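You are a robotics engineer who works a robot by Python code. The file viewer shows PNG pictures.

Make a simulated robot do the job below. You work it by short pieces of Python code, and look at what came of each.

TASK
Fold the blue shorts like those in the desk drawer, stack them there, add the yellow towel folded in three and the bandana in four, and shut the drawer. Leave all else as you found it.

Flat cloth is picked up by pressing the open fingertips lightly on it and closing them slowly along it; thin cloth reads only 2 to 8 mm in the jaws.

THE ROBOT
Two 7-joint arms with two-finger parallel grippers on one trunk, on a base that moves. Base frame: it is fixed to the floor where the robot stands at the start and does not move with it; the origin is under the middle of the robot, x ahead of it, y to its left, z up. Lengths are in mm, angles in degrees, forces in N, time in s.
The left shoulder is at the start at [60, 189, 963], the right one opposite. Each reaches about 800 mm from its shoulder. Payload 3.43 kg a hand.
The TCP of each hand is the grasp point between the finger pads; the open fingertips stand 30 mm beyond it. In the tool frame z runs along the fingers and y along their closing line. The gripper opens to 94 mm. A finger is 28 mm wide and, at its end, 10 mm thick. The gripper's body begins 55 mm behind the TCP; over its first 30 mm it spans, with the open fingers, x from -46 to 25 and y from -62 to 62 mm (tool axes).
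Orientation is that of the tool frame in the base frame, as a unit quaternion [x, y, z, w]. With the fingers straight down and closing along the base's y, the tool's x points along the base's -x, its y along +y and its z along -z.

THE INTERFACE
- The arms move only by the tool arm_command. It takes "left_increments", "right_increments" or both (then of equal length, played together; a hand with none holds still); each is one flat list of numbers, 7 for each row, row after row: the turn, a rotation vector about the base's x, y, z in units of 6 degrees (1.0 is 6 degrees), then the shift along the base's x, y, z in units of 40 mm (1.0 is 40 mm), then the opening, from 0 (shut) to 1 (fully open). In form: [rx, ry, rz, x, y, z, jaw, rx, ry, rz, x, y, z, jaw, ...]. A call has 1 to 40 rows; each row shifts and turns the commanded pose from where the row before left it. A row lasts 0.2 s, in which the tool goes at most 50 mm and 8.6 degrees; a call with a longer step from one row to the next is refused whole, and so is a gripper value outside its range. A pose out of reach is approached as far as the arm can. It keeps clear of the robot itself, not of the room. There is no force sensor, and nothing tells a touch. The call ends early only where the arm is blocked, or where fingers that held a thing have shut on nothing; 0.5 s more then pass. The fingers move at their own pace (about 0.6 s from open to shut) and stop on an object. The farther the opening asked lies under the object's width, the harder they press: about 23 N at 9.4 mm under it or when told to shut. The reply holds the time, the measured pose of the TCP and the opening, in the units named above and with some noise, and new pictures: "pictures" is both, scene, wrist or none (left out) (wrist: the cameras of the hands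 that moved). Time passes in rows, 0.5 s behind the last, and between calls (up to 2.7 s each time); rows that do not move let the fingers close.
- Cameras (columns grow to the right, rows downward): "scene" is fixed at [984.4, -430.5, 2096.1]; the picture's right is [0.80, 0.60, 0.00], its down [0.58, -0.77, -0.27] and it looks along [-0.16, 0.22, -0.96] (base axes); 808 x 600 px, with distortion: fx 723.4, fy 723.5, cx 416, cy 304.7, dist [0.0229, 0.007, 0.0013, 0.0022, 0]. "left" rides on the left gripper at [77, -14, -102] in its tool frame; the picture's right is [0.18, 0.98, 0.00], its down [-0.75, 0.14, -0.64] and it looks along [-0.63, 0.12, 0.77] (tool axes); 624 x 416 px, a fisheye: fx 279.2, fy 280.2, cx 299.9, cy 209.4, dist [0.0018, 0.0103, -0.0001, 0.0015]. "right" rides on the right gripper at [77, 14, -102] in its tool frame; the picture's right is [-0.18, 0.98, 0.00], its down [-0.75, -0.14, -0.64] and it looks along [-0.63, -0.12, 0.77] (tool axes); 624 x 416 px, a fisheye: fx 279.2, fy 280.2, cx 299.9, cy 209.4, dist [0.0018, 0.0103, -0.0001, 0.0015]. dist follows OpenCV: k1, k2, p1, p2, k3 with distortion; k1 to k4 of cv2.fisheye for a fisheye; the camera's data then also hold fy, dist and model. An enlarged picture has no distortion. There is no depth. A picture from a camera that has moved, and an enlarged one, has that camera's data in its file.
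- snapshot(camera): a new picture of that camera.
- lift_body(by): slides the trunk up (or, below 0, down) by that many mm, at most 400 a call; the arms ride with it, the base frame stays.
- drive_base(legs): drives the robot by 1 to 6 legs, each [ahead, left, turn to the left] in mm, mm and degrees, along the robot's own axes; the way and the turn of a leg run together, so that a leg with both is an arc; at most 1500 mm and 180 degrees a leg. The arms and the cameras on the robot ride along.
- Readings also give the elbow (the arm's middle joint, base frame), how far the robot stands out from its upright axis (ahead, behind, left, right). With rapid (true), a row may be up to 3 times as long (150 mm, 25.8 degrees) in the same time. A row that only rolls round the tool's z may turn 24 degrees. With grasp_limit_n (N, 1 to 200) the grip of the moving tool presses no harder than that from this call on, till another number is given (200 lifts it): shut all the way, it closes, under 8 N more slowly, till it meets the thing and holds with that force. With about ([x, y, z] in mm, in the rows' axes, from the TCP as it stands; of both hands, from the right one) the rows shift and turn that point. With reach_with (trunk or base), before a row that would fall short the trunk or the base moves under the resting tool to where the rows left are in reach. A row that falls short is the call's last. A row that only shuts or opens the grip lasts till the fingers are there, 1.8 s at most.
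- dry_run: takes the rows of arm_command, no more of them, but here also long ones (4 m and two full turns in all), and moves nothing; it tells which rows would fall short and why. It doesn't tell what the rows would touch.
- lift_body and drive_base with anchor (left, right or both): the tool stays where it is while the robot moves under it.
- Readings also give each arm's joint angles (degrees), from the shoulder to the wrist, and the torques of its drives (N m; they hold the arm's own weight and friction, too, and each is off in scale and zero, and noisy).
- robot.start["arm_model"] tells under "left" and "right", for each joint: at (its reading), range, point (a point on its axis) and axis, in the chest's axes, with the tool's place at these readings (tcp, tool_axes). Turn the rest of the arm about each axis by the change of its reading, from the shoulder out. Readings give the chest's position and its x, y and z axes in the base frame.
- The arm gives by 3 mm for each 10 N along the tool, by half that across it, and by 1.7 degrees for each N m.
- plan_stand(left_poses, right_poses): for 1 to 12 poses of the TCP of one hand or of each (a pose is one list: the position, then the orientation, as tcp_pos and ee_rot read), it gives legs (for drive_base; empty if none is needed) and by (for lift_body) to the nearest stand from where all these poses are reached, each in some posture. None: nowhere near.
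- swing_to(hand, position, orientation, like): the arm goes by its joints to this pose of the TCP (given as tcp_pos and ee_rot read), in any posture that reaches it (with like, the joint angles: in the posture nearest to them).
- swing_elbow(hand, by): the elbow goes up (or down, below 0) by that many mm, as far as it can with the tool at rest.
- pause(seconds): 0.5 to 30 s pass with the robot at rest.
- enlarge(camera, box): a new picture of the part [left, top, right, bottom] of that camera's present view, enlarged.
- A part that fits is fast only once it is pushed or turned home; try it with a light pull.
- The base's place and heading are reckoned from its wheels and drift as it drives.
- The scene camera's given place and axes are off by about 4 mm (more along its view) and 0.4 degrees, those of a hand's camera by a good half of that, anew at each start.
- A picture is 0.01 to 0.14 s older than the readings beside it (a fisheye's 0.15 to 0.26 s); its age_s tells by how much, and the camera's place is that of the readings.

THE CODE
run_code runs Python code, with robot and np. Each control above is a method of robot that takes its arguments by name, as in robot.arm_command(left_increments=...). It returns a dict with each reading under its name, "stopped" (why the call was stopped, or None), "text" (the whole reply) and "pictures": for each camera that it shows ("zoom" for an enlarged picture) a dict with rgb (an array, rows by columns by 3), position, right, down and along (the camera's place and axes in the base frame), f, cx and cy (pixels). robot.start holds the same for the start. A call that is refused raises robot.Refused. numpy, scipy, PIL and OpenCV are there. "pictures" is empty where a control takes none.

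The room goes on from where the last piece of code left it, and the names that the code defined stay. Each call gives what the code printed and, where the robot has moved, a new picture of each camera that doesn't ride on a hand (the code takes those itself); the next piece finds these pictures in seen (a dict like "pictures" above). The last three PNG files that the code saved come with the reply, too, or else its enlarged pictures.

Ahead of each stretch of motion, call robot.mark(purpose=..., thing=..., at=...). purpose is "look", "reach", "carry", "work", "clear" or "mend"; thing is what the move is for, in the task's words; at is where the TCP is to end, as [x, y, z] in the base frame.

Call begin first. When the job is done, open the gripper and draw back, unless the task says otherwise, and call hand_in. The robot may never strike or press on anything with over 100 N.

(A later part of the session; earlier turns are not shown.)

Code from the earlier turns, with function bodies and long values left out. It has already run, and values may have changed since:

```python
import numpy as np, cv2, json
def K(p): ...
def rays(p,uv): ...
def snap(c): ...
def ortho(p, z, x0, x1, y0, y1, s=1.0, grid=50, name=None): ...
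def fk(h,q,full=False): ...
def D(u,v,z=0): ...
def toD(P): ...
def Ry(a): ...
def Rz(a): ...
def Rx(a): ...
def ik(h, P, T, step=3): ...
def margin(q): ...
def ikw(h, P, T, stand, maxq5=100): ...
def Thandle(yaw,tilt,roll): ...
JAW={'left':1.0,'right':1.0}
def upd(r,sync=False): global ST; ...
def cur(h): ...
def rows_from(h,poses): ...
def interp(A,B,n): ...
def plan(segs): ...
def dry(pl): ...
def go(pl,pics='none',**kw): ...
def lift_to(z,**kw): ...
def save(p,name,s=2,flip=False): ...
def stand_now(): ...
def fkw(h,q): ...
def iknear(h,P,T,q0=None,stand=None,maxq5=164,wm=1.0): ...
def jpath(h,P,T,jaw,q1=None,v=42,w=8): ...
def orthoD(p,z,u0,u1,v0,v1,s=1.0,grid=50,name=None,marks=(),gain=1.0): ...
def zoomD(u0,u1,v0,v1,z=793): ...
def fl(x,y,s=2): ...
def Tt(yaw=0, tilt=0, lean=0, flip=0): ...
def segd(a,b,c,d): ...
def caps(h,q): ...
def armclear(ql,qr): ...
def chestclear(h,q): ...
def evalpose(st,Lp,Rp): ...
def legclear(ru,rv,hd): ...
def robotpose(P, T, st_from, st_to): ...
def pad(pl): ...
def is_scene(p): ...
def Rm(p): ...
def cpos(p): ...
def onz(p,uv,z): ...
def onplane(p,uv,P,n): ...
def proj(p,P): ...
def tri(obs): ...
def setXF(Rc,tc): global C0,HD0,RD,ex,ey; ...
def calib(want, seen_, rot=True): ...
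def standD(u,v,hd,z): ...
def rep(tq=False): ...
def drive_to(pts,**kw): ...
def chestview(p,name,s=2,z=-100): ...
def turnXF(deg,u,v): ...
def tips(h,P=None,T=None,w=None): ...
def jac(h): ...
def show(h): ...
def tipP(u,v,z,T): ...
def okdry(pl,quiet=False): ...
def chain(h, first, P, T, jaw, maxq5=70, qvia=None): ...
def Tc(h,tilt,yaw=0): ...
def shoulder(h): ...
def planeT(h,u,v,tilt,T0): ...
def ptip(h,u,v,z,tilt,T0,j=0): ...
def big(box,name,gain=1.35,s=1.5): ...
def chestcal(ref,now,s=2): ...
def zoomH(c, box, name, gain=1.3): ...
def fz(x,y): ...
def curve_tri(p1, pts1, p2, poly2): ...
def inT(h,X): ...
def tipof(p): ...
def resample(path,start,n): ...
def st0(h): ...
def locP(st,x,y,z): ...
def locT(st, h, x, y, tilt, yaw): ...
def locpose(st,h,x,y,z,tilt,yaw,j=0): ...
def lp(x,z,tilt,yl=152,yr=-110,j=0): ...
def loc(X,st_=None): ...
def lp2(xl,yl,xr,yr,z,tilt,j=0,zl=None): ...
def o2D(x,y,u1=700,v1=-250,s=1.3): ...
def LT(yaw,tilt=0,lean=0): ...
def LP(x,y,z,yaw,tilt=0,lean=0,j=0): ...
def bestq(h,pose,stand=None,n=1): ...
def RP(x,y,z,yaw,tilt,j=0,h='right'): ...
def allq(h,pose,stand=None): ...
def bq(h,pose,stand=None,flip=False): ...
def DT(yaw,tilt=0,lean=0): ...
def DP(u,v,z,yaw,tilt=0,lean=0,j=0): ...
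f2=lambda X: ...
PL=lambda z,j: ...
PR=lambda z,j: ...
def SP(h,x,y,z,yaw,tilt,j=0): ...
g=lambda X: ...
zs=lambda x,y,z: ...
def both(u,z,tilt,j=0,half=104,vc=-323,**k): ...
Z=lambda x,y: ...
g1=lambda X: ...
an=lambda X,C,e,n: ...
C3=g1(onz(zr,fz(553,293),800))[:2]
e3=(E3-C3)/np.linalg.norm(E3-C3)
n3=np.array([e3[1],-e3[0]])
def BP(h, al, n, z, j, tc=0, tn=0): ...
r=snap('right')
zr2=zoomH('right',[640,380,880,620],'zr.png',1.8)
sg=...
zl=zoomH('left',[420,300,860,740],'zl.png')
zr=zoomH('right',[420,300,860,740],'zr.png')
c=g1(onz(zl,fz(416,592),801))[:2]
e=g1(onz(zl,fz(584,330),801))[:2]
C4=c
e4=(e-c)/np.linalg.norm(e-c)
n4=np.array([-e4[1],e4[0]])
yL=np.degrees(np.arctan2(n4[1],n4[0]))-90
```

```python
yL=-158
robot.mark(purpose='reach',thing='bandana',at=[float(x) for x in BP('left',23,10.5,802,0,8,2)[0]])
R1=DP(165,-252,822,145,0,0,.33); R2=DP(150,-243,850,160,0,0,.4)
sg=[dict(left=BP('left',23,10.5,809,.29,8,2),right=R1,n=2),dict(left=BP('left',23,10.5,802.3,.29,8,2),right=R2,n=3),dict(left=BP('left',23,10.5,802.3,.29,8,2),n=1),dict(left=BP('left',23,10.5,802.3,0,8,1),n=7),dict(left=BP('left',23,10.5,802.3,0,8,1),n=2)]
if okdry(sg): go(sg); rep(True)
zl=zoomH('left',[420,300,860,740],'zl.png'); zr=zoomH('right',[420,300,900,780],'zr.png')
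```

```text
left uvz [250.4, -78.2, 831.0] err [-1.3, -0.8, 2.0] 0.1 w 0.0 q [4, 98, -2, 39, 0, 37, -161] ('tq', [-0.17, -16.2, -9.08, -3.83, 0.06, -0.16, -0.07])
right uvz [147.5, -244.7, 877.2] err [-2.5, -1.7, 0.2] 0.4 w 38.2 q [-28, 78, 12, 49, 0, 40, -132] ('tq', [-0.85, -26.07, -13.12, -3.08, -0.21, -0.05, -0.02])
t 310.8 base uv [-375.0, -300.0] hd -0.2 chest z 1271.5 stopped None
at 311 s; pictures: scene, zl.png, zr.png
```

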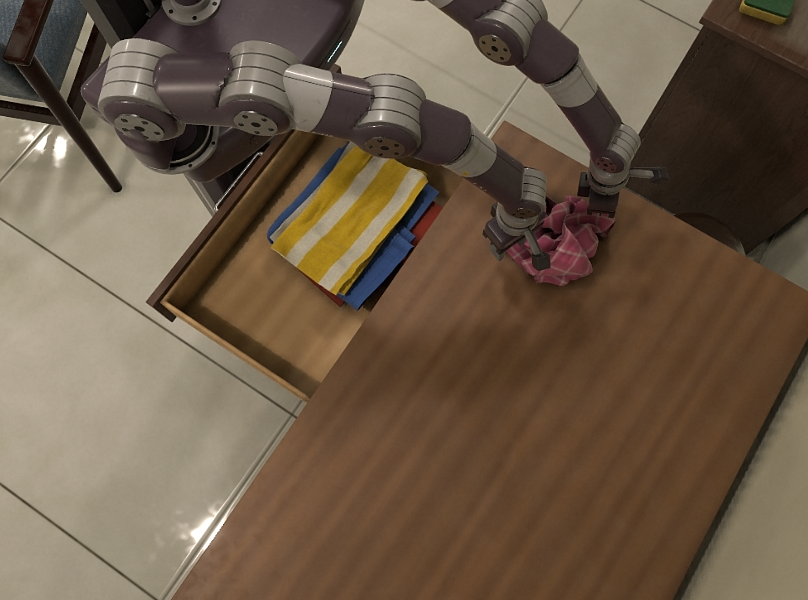

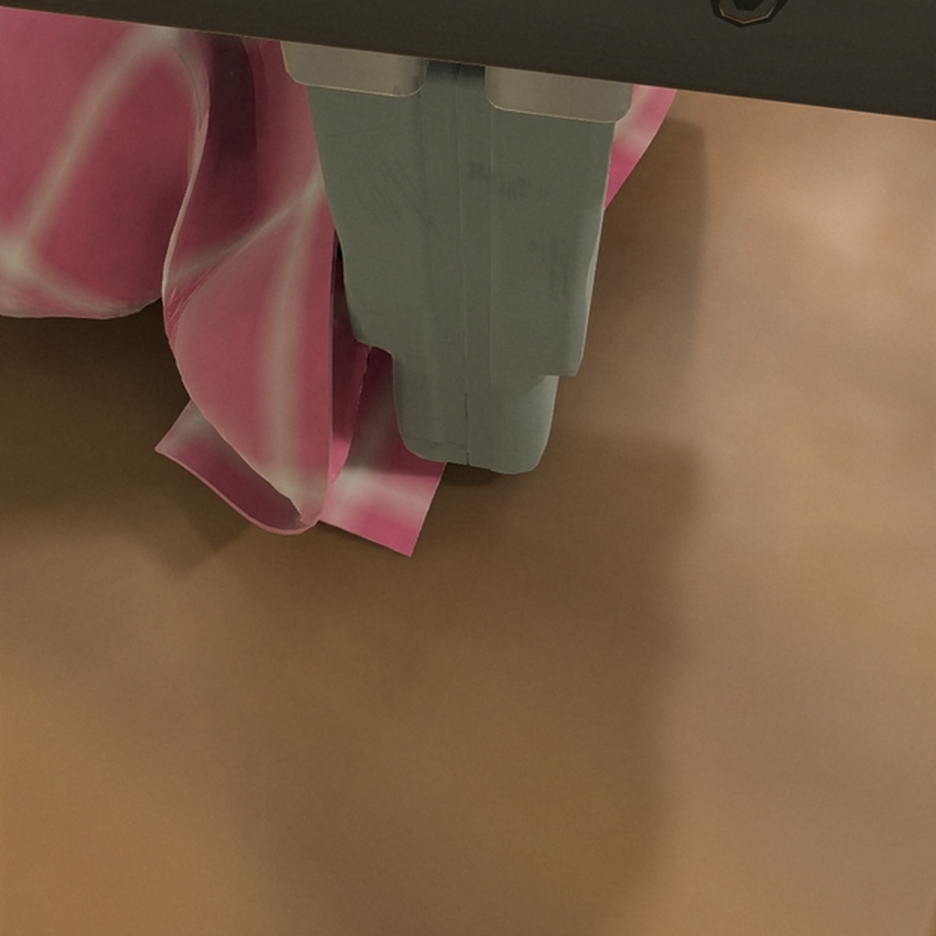

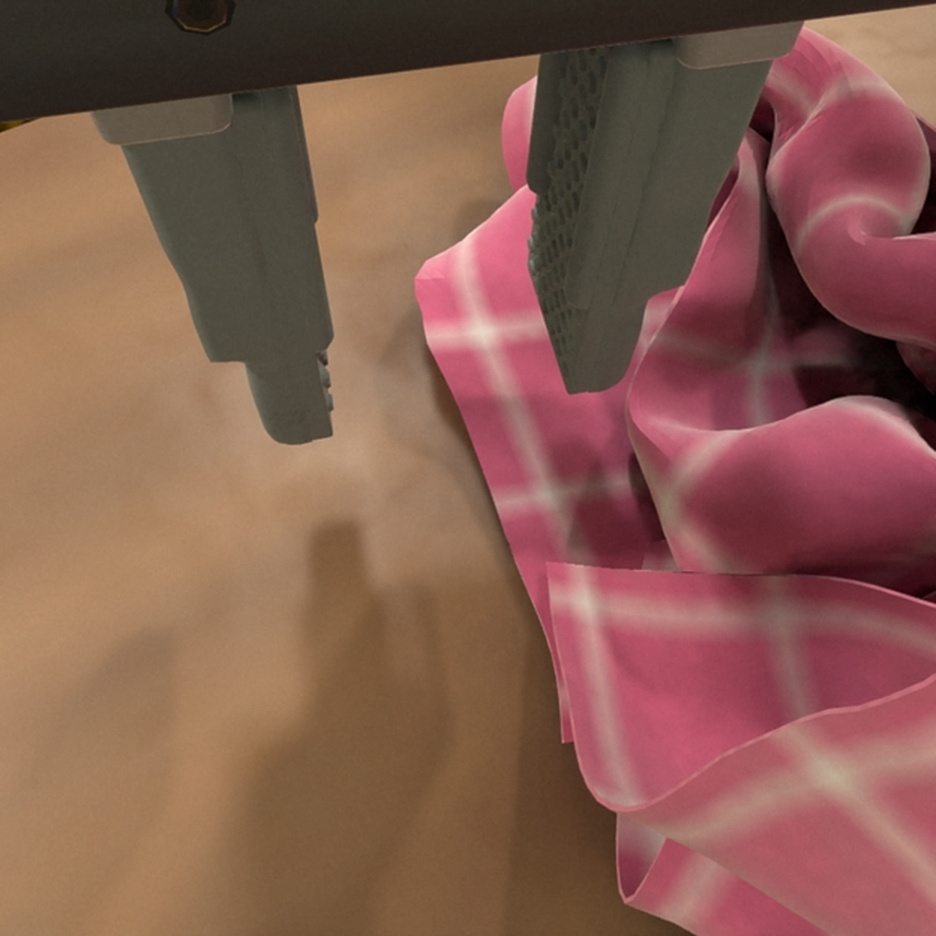

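```python
c=g1(onz(zl,fz(412,556),800))[:2]; e=g1(onz(zl,fz(445,463),800))[:2]
C4=c; e4=(e-c)/np.linalg.norm(e-c); n4=np.array([-e4[1],e4[0]]); print(C4,e4,np.degrees(np.arctan2(n4[1],n4[0]))-90)
print('far edge pts',[an(g1(onz(zl,fz(*xy),z)),C4,e4,n4) for xy in ((605,210),(640,150)) for z in (800,812)])
print('fingers',[an(toD(t).round(1),C4,e4,n4) for t in tips('left')],'seam seen',an(g1(onz(zl,fz(467,466),803)),C4,e4,n4))
print('curl',[an(g1(onz(zl,fz(*xy),z)),C4,e4,n4) for xy,z in (((318,522),812),((330,470),820),((368,345),810),((157,450),806))])
c=g1(onz(zr,fz(562,742),801))[:2]; 
pa=g1(onz(zr,fz(535,595),802))[:2]; pb=g1(onz(zr,fz(470,440),803))[:2]
e3=(pb-pa)/np.linalg.norm(pb-pa); n3=np.array([e3[1],-e3[0]]); C3=pa-e3*((pa-c)@e3); yR=np.degrees(np.arctan2(n3[1],n3[0]))+90
print('C3',c,C3,e3,yR)
print('edge',[an(g1(onz(zr,fz(*xy),802)),C3,e3,n3) for xy in ((500,513),(427,337))],'C1',[an(g1(onz(zr,fz(*xy),809)),C3,e3,n3) for xy in ((548,563),(680,572))],'lobe',[an(g1(onz(zr,fz(*xy),z)),C3,e3,n3) for xy,z in (((628,410),822),((650,490),814),((672,555),808))])
```

```text
[280.6 -74. ] [-0.9705578  -0.24086836] -166.0622027917458
far edge pts [(64.3, -11.3, np.float64(800.0)), (56.4, -13.0, np.float64(812.0)), (78.3, -14.1, np.float64(800.0)), (69.3, -15.5, np.float64(812.0))]
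fingers [(13.4, -4.1, np.float64(803.0)), (38.9, -0.5, np.float64(799.6)), (13.4, -4.1, np.float64(803.0)), (38.9, -0.5, np.float64(799.6))] seam seen (13.7, -3.8, np.float64(803.0))
curl [(-2.0, 10.9, np.float64(812.0)), (2.9, 9.6, np.float64(820.0)), (24.8, 15.0, np.float64(810.0)), (1.8, 39.9, np.float64(806.0))]
C3 [ 204.6 -252.7] [ 205.59959381 -247.01265588] [-0.98490351  0.17310425] 170.03164382952616
edge [(40.8, -0.1, np.float64(802.0)), (85.3, 0.5, np.float64(802.0))] C1 [(26.6, 3.4, np.float64(809.0)), (16.3, 26.1, np.float64(809.0))] lobe [(44.3, 27.8, np.float64(822.0)), (30.8, 26.8, np.float64(814.0)), (19.7, 26.6, np.float64(808.0))]
at 311 s; pictures: none, as the robot has not moved
```

```python
yL=-160; yR=168
robot.mark(purpose='mend',thing='bandana',at=[float(x) for x in BP('right',44,23,801,0,8)[0]])
sg=[dict(left=BP('left',26,-1,807.5,0,9,2),right=BP('right',46,2,822,0.0,8,2),n=3),
    dict(left=BP('left',25,8,807.5,0,9,3),right=BP('right',45,9,808,0.0,8,3),n=2),
    dict(left=BP('left',25,8,802,0,9,3),right=BP('right',45,9,802.5,0.0,8,3),n=2),
    dict(left=BP('left',25,23,802.5,0.32,9,3),right=BP('right',45,24,803,0.32,8,3),n=6)]
if okdry(sg): go(sg); rep(True)
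zl=zoomH('left',[420,300,860,740],'zl.png'); zr=zoomH('right',[420,300,900,780],'zr.png')
```

```text
left uvz [256.1, -102.2, 832.5] err [-1.4, -0.2, 3.4] 0.2 w 29.9 q [2, 98, -2, 38, 1, 36, -162] ('tq', [-0.39, -16.5, -8.62, -4.18, 0.19, -0.28, -0.05])
right uvz [160.9, -217.9, 832.8] err [-0.6, -1.6, 3.1] 0.2 w 29.9 q [-31, 88, 10, 40, -6, 33, -132] ('tq', [-2.43, -22.13, -10.6, -2.76, 0.01, -0.6, 0.01])
t 313.8 base uv [-375.0, -300.0] hd -0.2 chest z 1271.6 stopped None
at 314 s; pictures: scene, zl.png, zr.png
```

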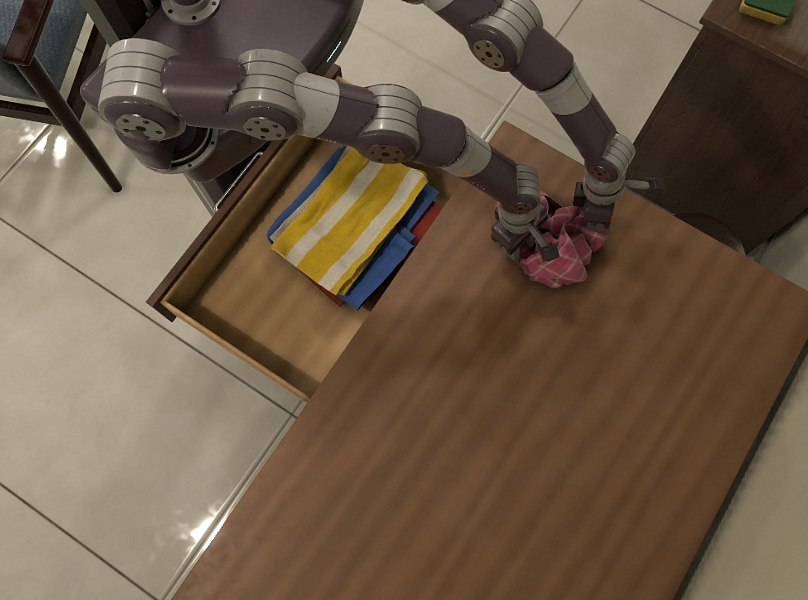

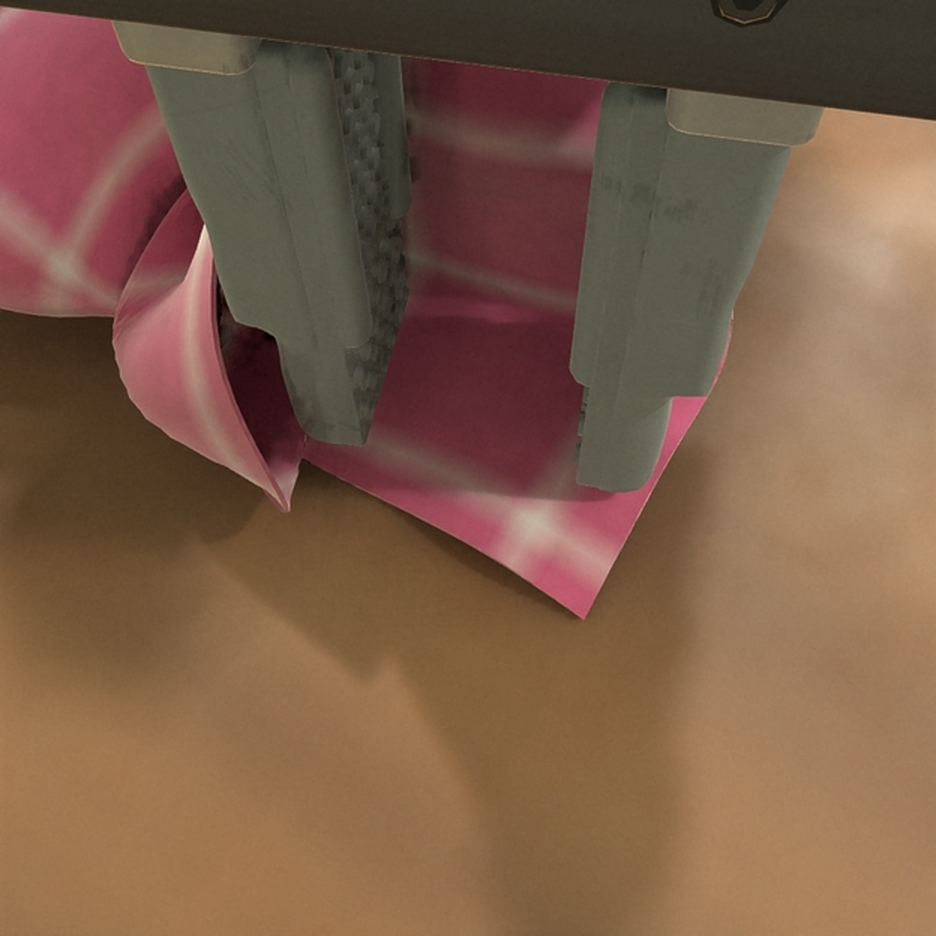

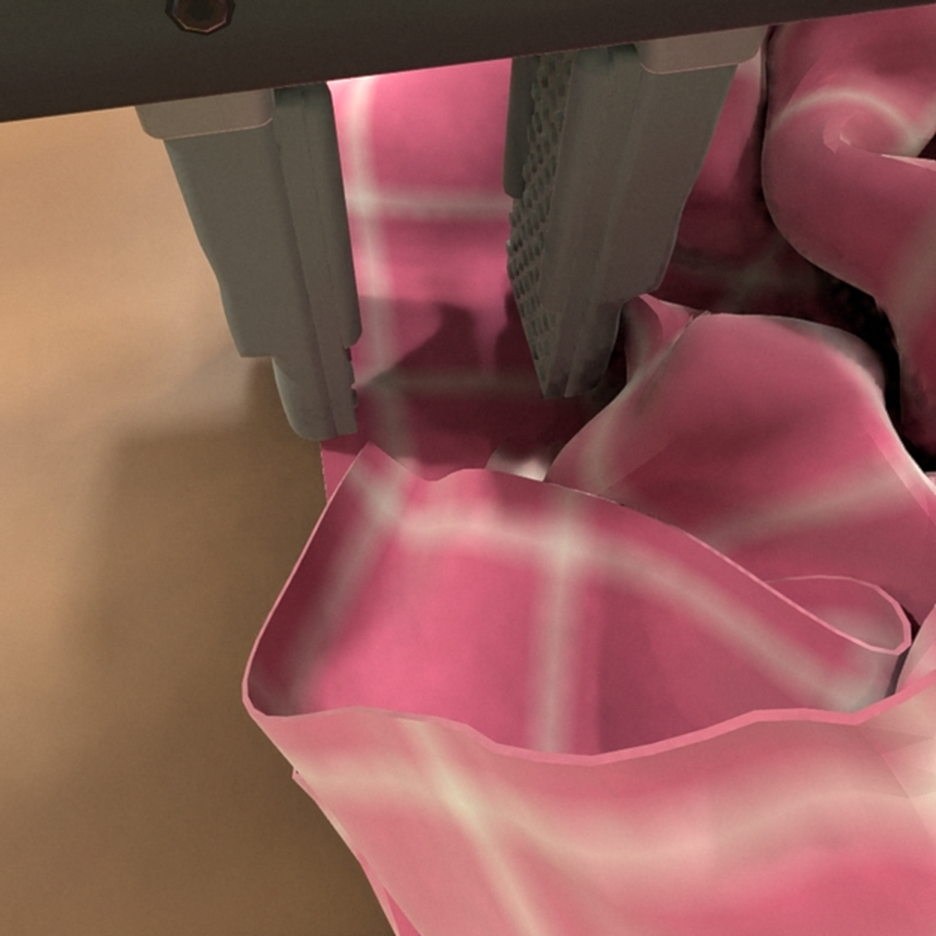

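```python
robot.mark(purpose='reach',thing='bandana',at=[float(x) for x in BP('right',45,24,801.5,0,8)[0]])
sg=[dict(left=BP('left',25,23,801.5,0.32,9,0),right=BP('right',45,24,801.7,0.32,8,0),n=2),
    dict(left=BP('left',25,21,801.5,0.0,9,0),right=BP('right',45,22,801.7,0.0,8,0),n=8),dict(left=BP('left',25,21,801.5,0.0,9,0),n=2)]
go(sg); rep(True)
zl=zoomH('left',[420,300,860,740],'zl.png'); zr=zoomH('right',[420,300,900,780],'zr.png')
```

```text
left uvz [256.2, -102.8, 831.2] err [-1.1, -1.4, 3.0] 0.3 w 0.0 q [0, 99, -3, 37, -3, 38, -158] ('tq', [0.54, -16.16, -8.47, -3.44, -0.02, -0.23, -0.09])
right uvz [160.9, -216.8, 831.9] err [-0.4, 0.1, 3.5] 0.4 w 8.6 q [-32, 91, 8, 38, -9, 38, -129] ('tq', [-0.83, -21.32, -9.45, -2.04, -0.11, -0.05, -0.04])
t 327.5 base uv [-375.0, -300.0] hd -0.2 chest z 1271.6 stopped None
at 328 s; pictures: scene, zl.png, zr.png
```

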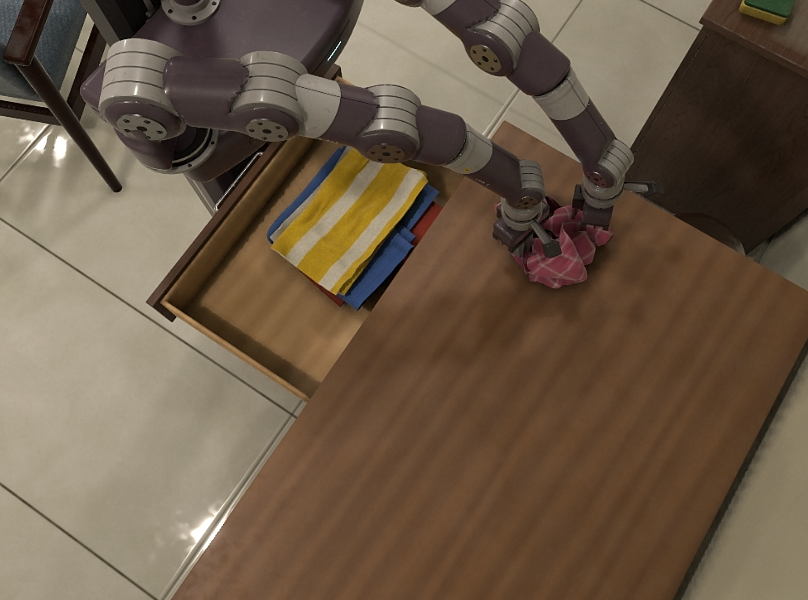

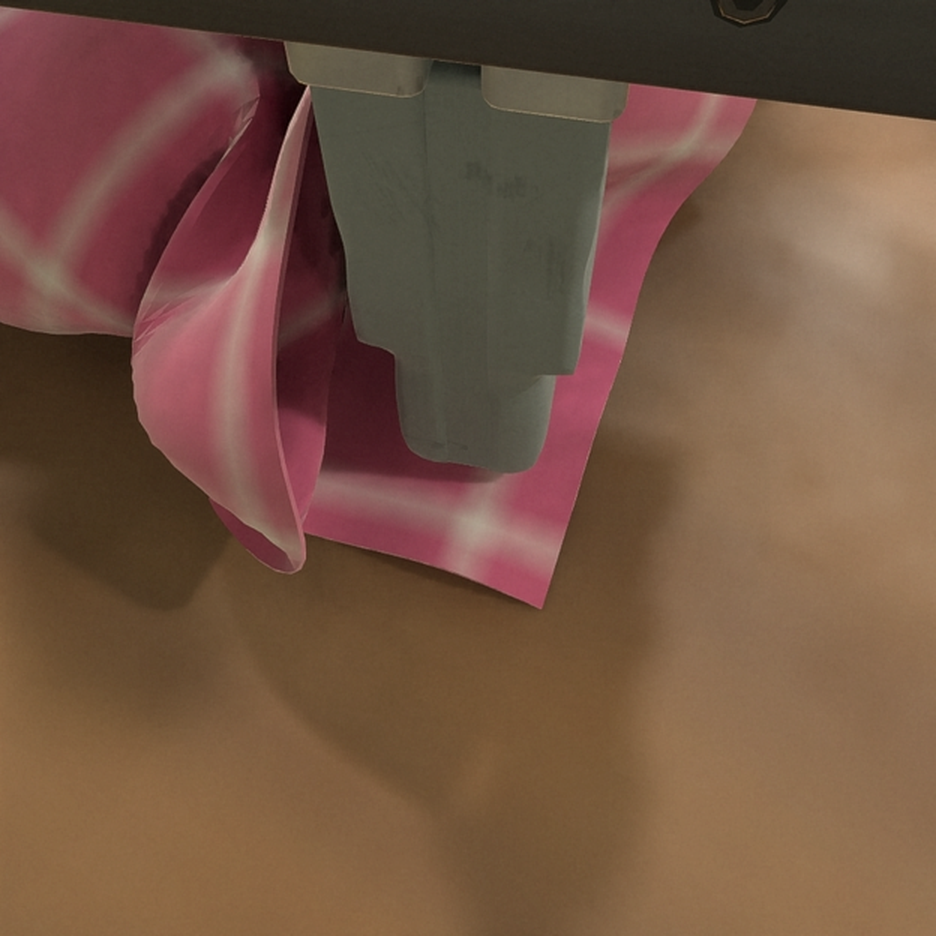

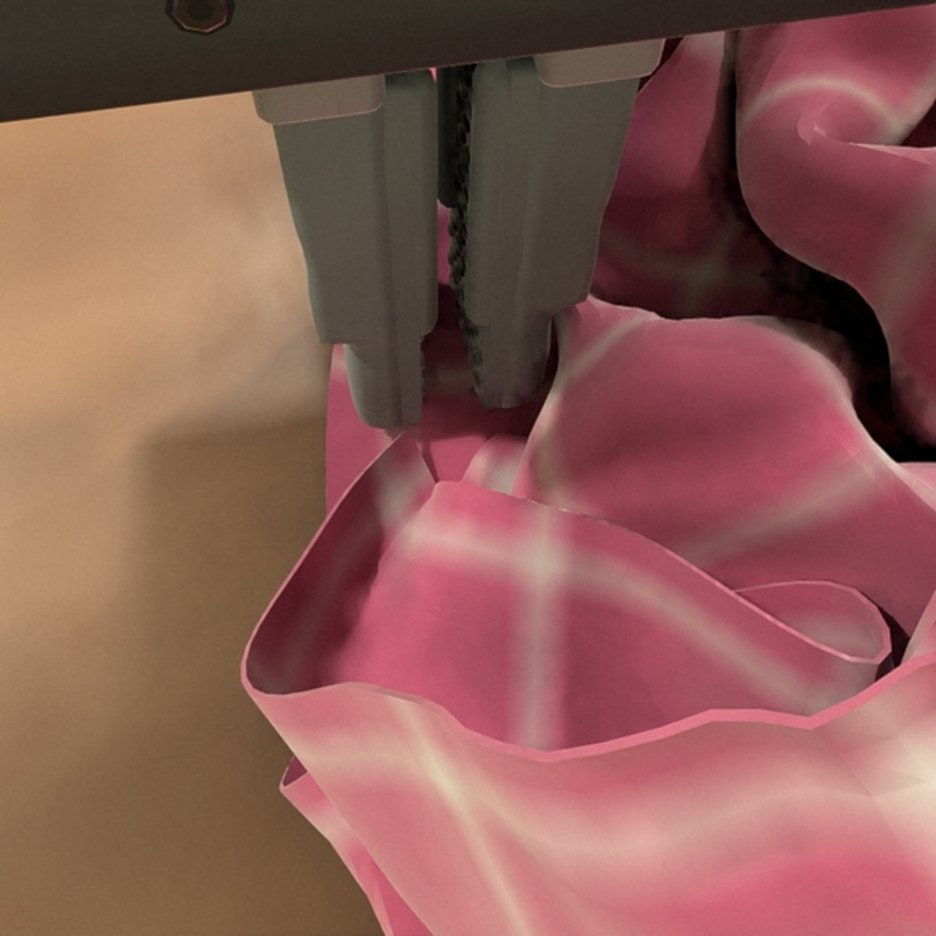

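```python
print('L edge',[an(g1(onz(zl,fz(*xy),800)),C4,e4,n4) for xy in ((543,608),(590,455),(632,330))],'tips',[an(toD(t).round(1),C4,e4,n4) for t in tips('left')][:2])
print('R edge',[an(g1(onz(zr,fz(*xy),800.5)),C3,e3,n3) for xy in ((327,510),(327,420),(332,348))],'tips',[an(toD(t).round(1),C3,e3,n3) for t in tips('right')])
print('R seen fingers',[an(g1(onz(zr,fz(*xy),804)),C3,e3,n3) for xy in ((421,425),(481,409))],'L',an(g1(onz(zl,fz(467,466),804)),C4,e4,n4))
```

```text
L edge [(-1.6, 5.7, np.float64(800.0)), (21.2, 4.4, np.float64(800.0)), (42.8, 2.8, np.float64(800.0))] tips [(13.1, 20.9, np.float64(803.6)), (38.7, 23.6, np.float64(799.6))]
R edge [(21.8, -1.3, np.float64(800.5)), (36.2, 1.1, np.float64(800.5)), (48.8, 3.9, np.float64(800.5))] tips [(32.3, 17.2, np.float64(804.0)), (57.9, 18.3, np.float64(800.3)), (31.9, 25.8, np.float64(804.1)), (57.6, 26.8, np.float64(800.4))]
R seen fingers [(31.0, 16.1, np.float64(804.0)), (31.5, 26.4, np.float64(804.0))] L (13.5, 21.1, np.float64(804.0))
at 328 s; pictures: none, as the robot has not moved
```

```python
robot.mark(purpose='mend',thing='bandana',at=[float(x) for x in BP('right',45,22,802,0,8)[0]])
JAW['right']=0.09
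sg=[dict(left=BP('left',25,21,808.5,0,9,1),right=BP('right',45,22,809,0.09,8,1),n=1),
    dict(left=BP('left',24,15.5,808.5,0.17,9,3),right=BP('right',45,19,809,0.17,8,3),n=2),
    dict(left=BP('left',24,15.5,802.5,0.17,9,3),right=BP('right',45,19,803,0.17,8,3),n=2),
    dict(left=BP('left',24,19,802.7,0.6,9,2),right=BP('right',45,22,803.2,0.6,8,2),n=7)]
if okdry(sg): go(sg); rep(True)
zl=zoomH('left',[400,280,900,780],'zl.png'); zr=zoomH('right',[400,280,900,780],'zr.png')
```

```text
left uvz [256.9, -99.0, 832.8] err [-0.7, -0.7, 3.4] 0.2 w 56.4 q [1, 99, -3, 37, 0, 38, -161] ('tq', [-0.53, -14.75, -8.0, -3.38, 0.19, -0.19, -0.07])
right uvz [159.8, -219.1, 833.0] err [-1.4, -1.3, 3.1] 0.1 w 55.9 q [-32, 88, 10, 41, -7, 34, -131] ('tq', [-1.26, -21.4, -9.47, -1.97, 0.02, -0.17, 0.07])
t 330.3 base uv [-375.0, -300.0] hd -0.2 chest z 1271.6 stopped None
at 330 s; pictures: scene, zl.png, zr.png
```

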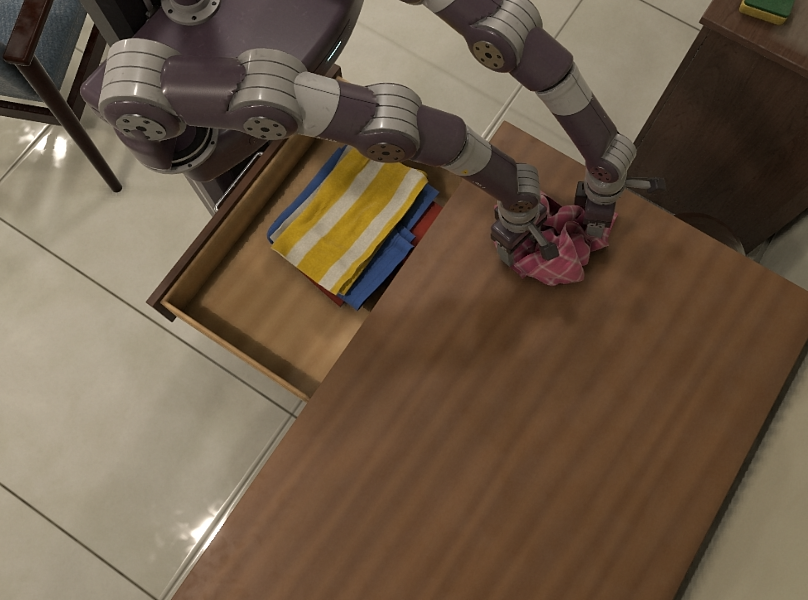

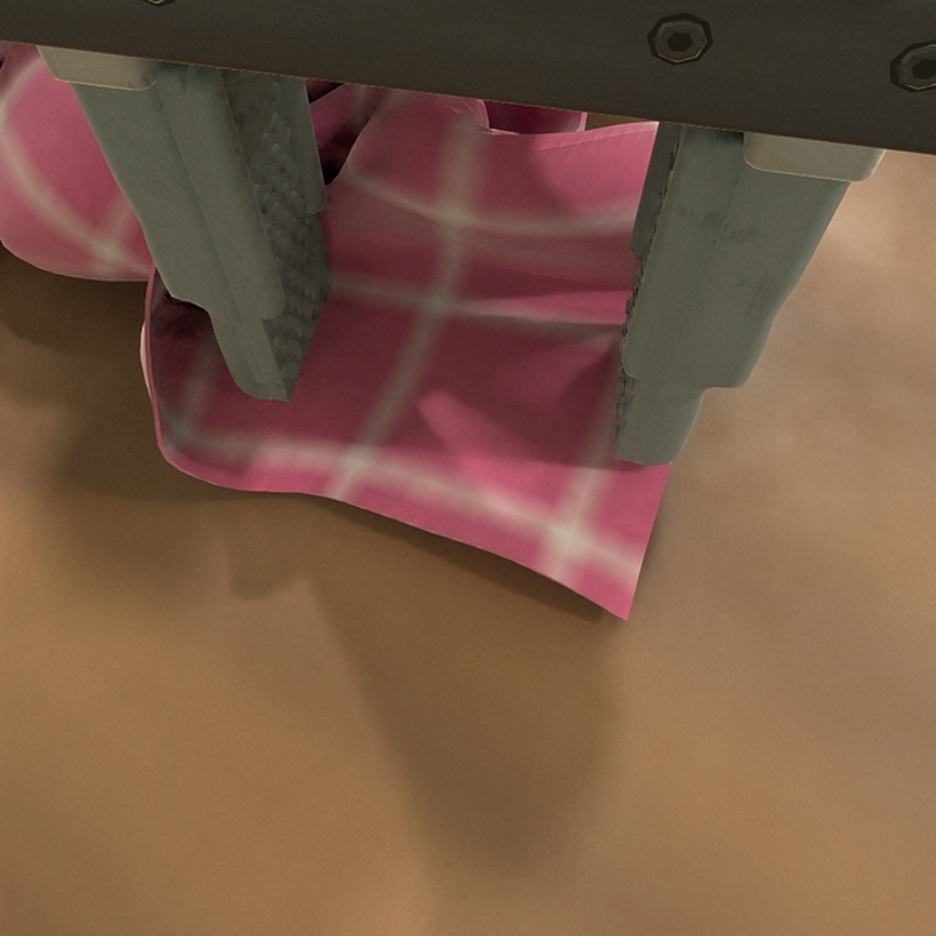

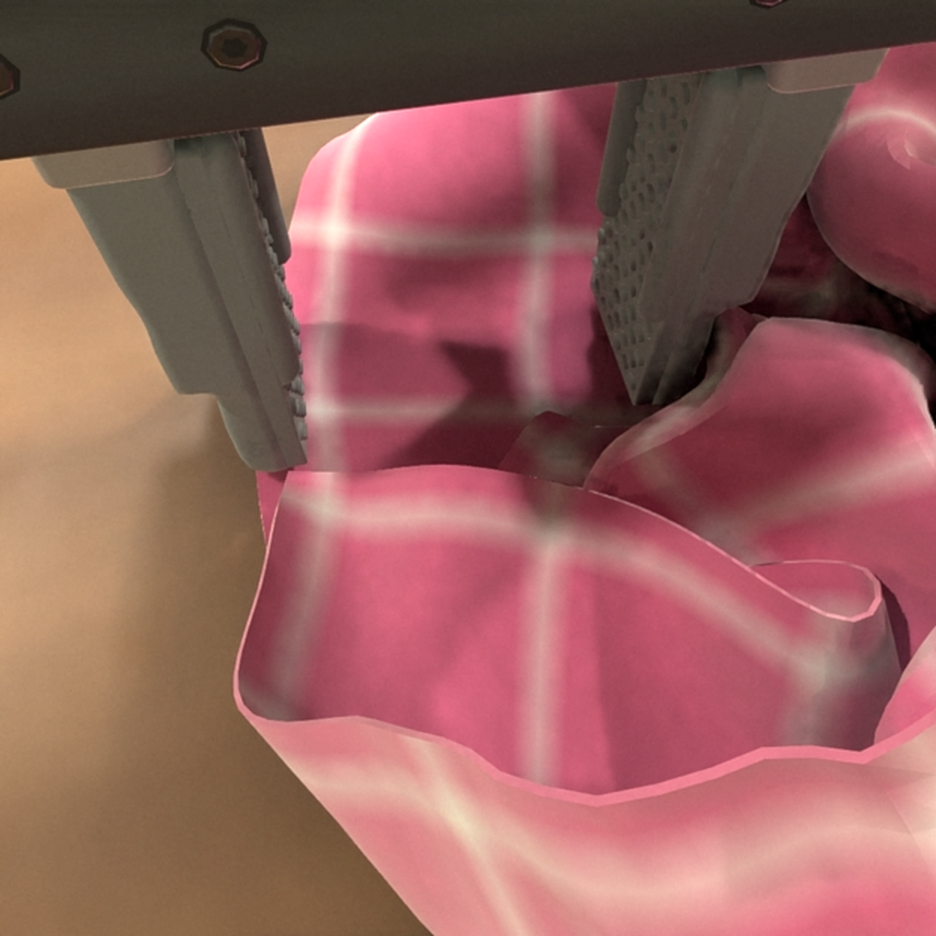

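```python
robot.mark(purpose='reach',thing='bandana',at=[float(x) for x in BP('right',45,22,801.7,0,8)[0]])
sg=[dict(left=BP('left',24,19,801.7,0.6,9,0),right=BP('right',45,22,802,0.6,8,0),n=2),
    dict(left=BP('left',24,13,802,0.0,9,0),right=BP('right',46,15,802.3,0.0,8,0),n=10),dict(left=BP('left',24,12.5,802.5,0.0,9,0),right=BP('right',46,14.5,802.8,0.0,8,0),n=1)]
go(sg); rep(True)
zl=zoomH('left',[400,280,900,780],'zl.png'); zr=zoomH('right',[400,280,900,780],'zr.png')
```

```text
left uvz [255.3, -94.7, 831.6] err [-0.9, -1.8, 2.4] 0.3 w 8.3 q [1, 99, -2, 37, -3, 37, -158] ('tq', [0.82, -15.73, -8.38, -3.36, -0.1, -0.29, -0.08])
right uvz [158.2, -224.3, 832.0] err [-0.9, -0.2, 2.5] 0.5 w 6.5 q [-32, 88, 10, 41, -9, 35, -129] ('tq', [-0.11, -21.5, -9.2, -1.94, -0.27, 0.19, -0.03])
t 341.2 base uv [-375.0, -300.0] hd -0.2 chest z 1271.6 stopped None
at 341 s; pictures: scene, zl.png, zr.png
```

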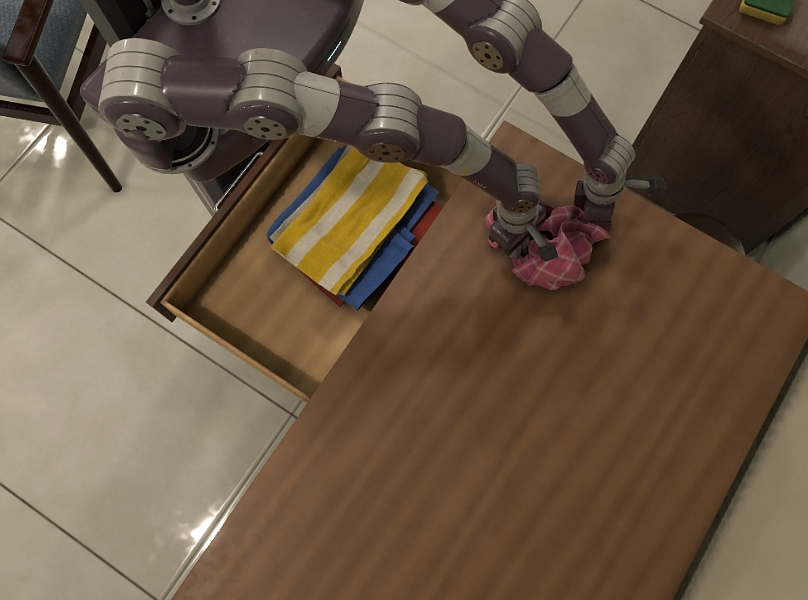

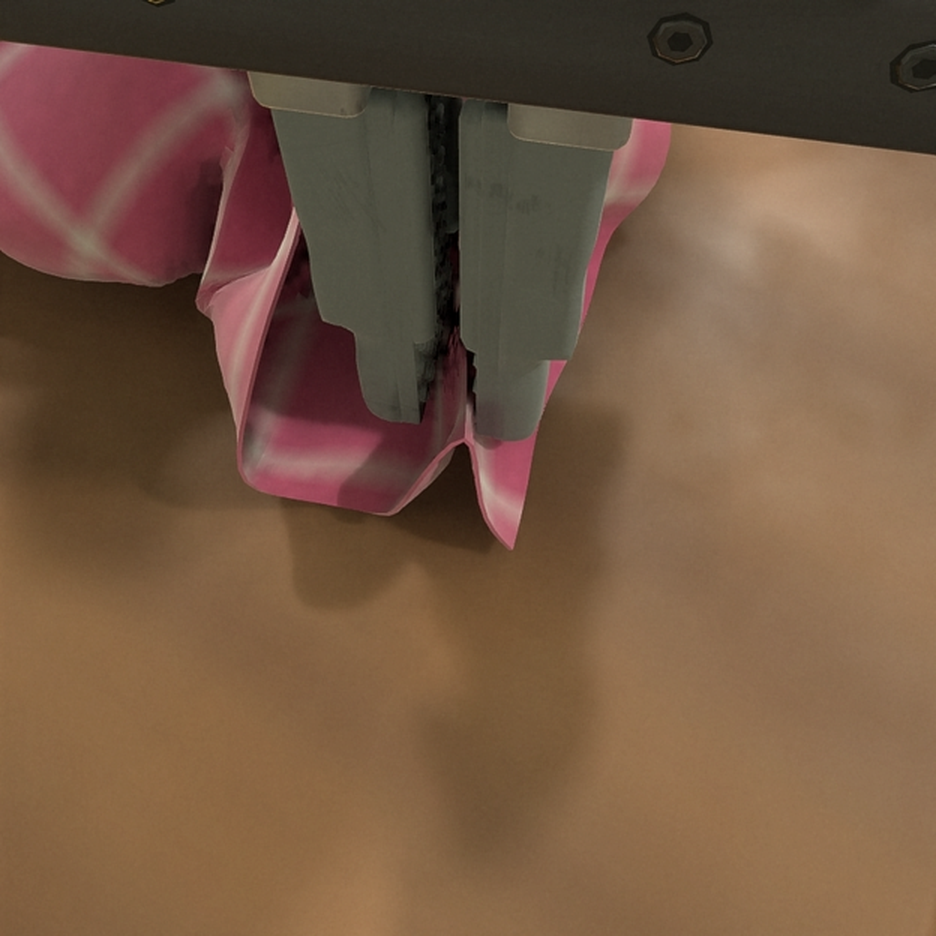

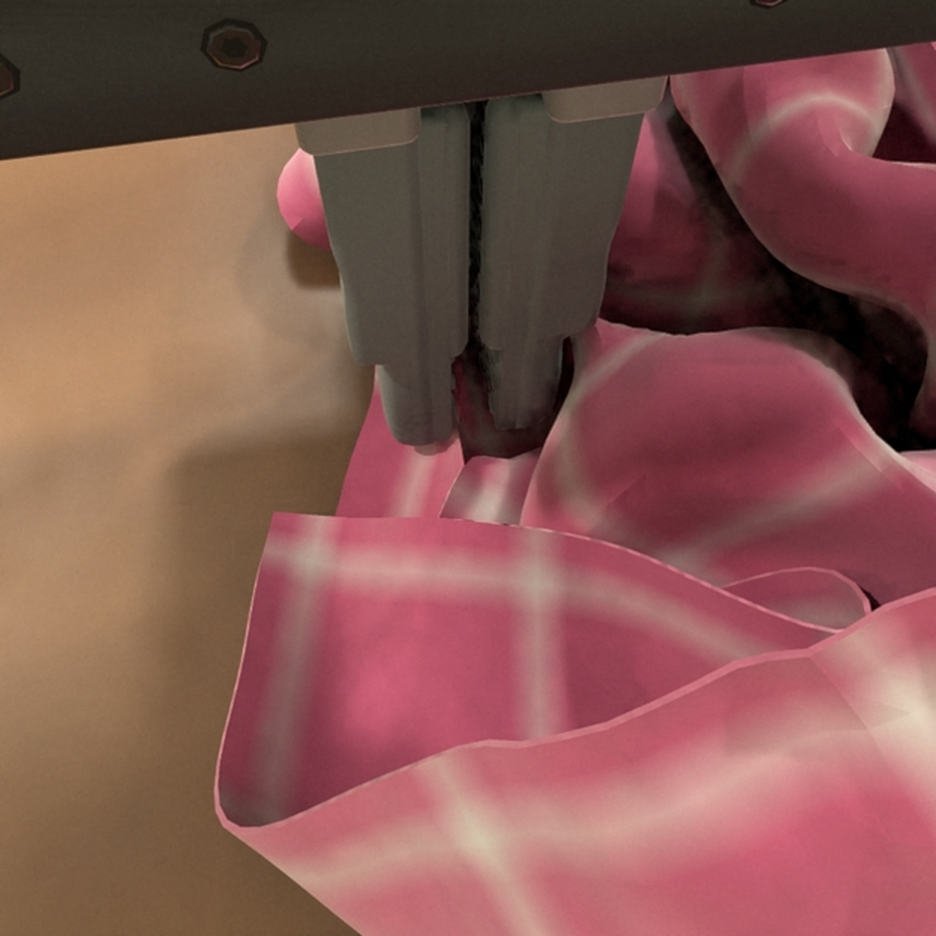

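```python
for (u,z,t) in [(25,1240,35),(25,1240,45),(25,1240,55),(150,1100,35),(290,990,35),(150,900,20),(80,820,10)]:
    L=ptip('left',u,-295,z,t,Tt(-90));R_=ptip('right',u,-600,z,t,Tt(90)); print(u,z,t,bq('left',L),bq('right',R_),np.round(evalpose(stand_now(),L,R_) or 0))
sg=[dict(left=ptip('left',250,-95,850,11,Tt(-158)),right=ptip('right',160,-235,850,10,Tt(166)),v=14),
    dict(left=ptip('left',205,-135,1020,24,Tt(-135)),right=ptip('right',125,-345,1020,22,Tt(135)),v=30,w=7),
    dict(left=ptip('left',60,-295,1240,45,Tt(-90)),right=ptip('right',60,-595,1240,45,Tt(90)),v=32,w=7)]
print(okdry(sg))
```

```text
25 1240 35 [-29, -4, 4, 132, 0, 12, -61] [18, -10, 7, 136, 0, 12, -109] [  4. 212. 179.]
25 1240 45 [-29, -10, 13, 136, 0, -4, -61] [18, -16, 13, 141, 0, -4, -109] 0
25 1240 55 [-29, -13, 19, 141, 0, -22, -61] None 0
150 1100 35 [-22, 22, 24, 105, 0, -5, -68] [14, 20, 23, 110, 0, -8, -104] [ 37. 218. 199.]
290 990 35 [-17, 53, 27, 59, 0, 6, -73] [10, 49, 30, 63, 0, 3, -101] [ 48. 211. 239.]
150 900 20 [-22, 51, 32, 76, 0, 1, -68] [14, 49, 33, 82, 0, -3, -104] [ 54. 211. 195.]
80 820 10 [-25, 63, 28, 77, 0, 2, -64] [16, 59, 34, 79, 0, -2, -106] [ 53. 202. 170.]
True
at 341 s; pictures: scene
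```

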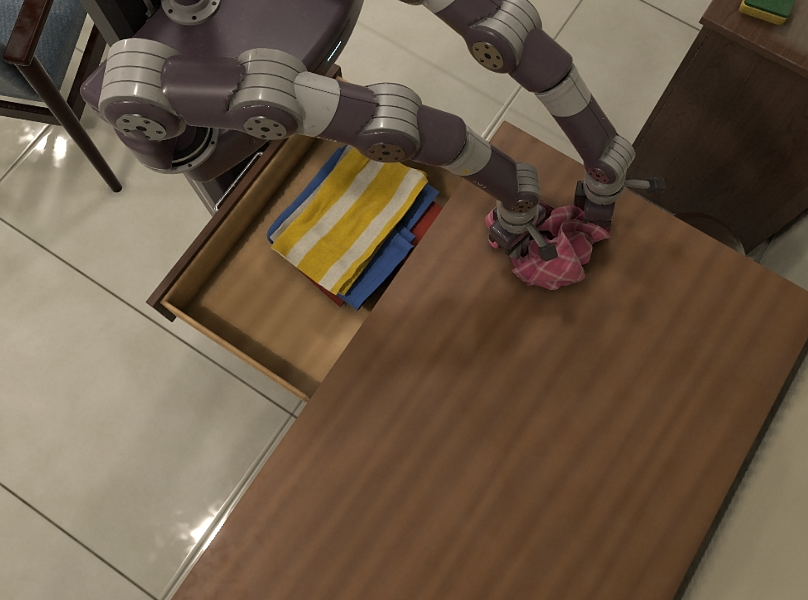

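```python
sg=[dict(left=ptip('left',250,-95,850,11,Tt(-158)),right=ptip('right',160,-235,850,8,Tt(166)),v=14),
    dict(left=ptip('left',205,-135,1020,20,Tt(-135)),right=ptip('right',130,-345,1020,14,Tt(135)),v=30,w=7),
    dict(left=ptip('left',60,-295,1245,26,Tt(-90)),right=ptip('right',60,-595,1245,26,Tt(90)),v=32,w=7)]
robot.mark(purpose='work',thing='bandana',at=[float(x) for x in sg[-1]['right'][0]])
if okdry(sg): go(sg); rep()
l=snap('left'); r=snap('right'); save(l,'l.png',2,True); save(r,'r.png',2,True)
```

```text
left uvz [48.9, -291.4, 1270.1] err [-0.5, -1.7, 0.8] 0.3 w 6.0 q [-26, 2, 8, 115, 0, 29, -64] 
right uvz [46.5, -594.0, 1269.3] err [-2.1, -2.3, 0.0] 0.2 w 2.1 q [16, -9, 20, 114, 0, 29, -106] 
t 346.8 base uv [-375.0, -300.0] hd -0.2 chest z 1274.3 stopped None
at 347 s; pictures: scene, l.png, r.png
```

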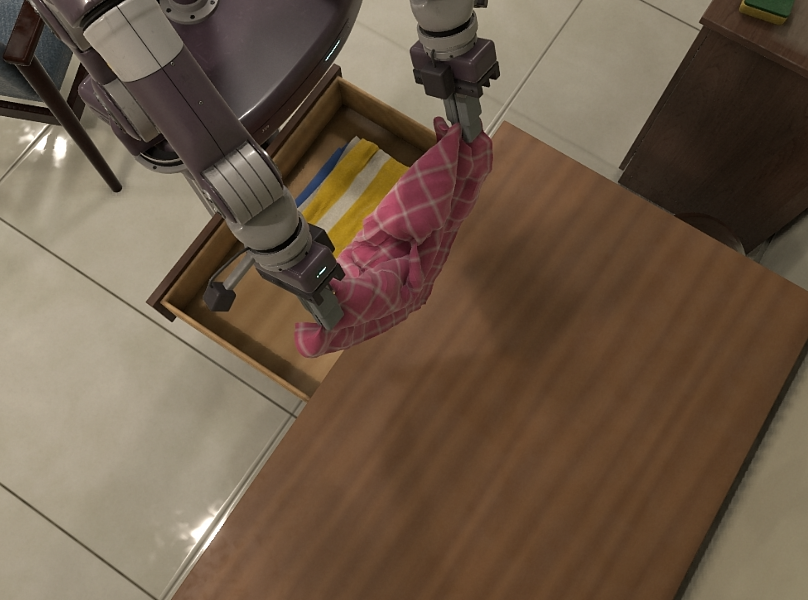

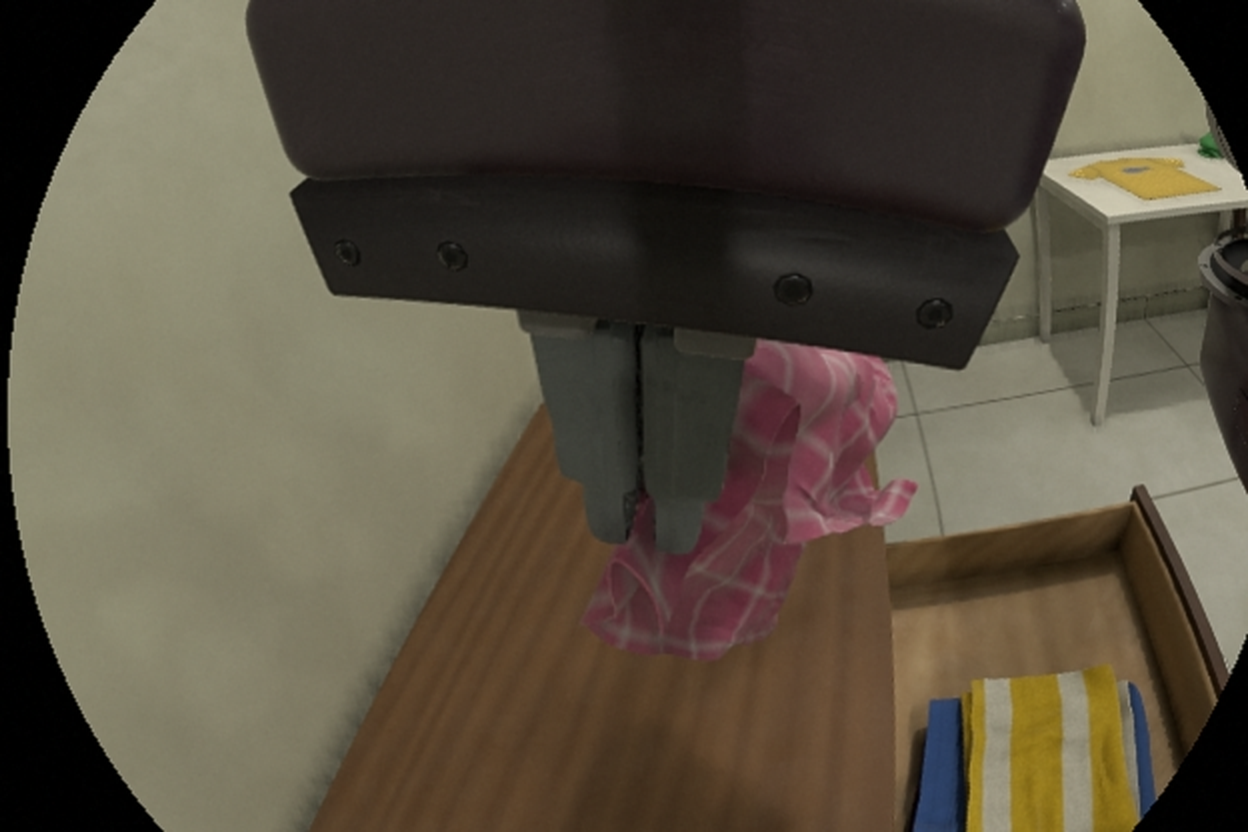

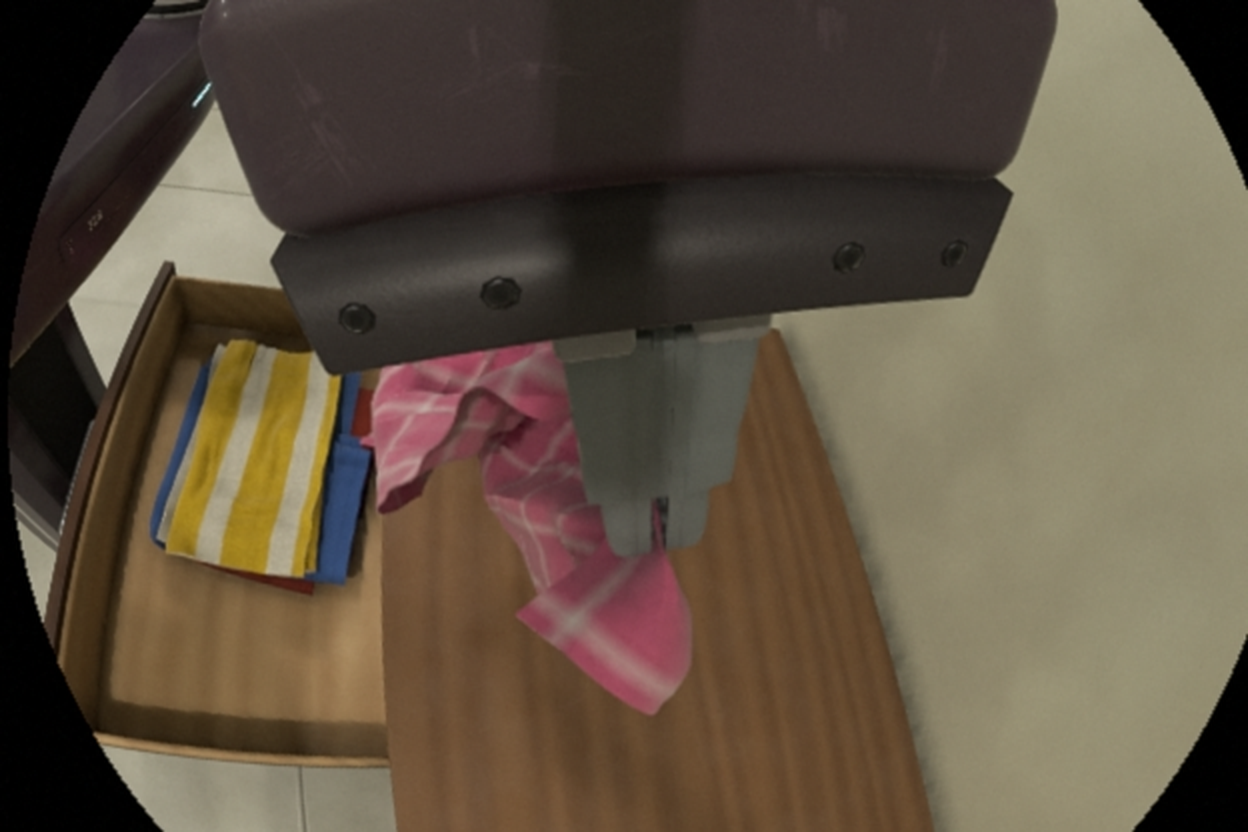

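```python
zb=big([280,100,510,370],'zb.png',1.6,1.7)
zl=zoomH('left',[560,320,940,700],'zl.png',1.6); zr=zoomH('right',[340,330,740,730],'zr.png',1.4)
```

```text
at 348 s; pictures: zb.png, zl.png, zr.png
```

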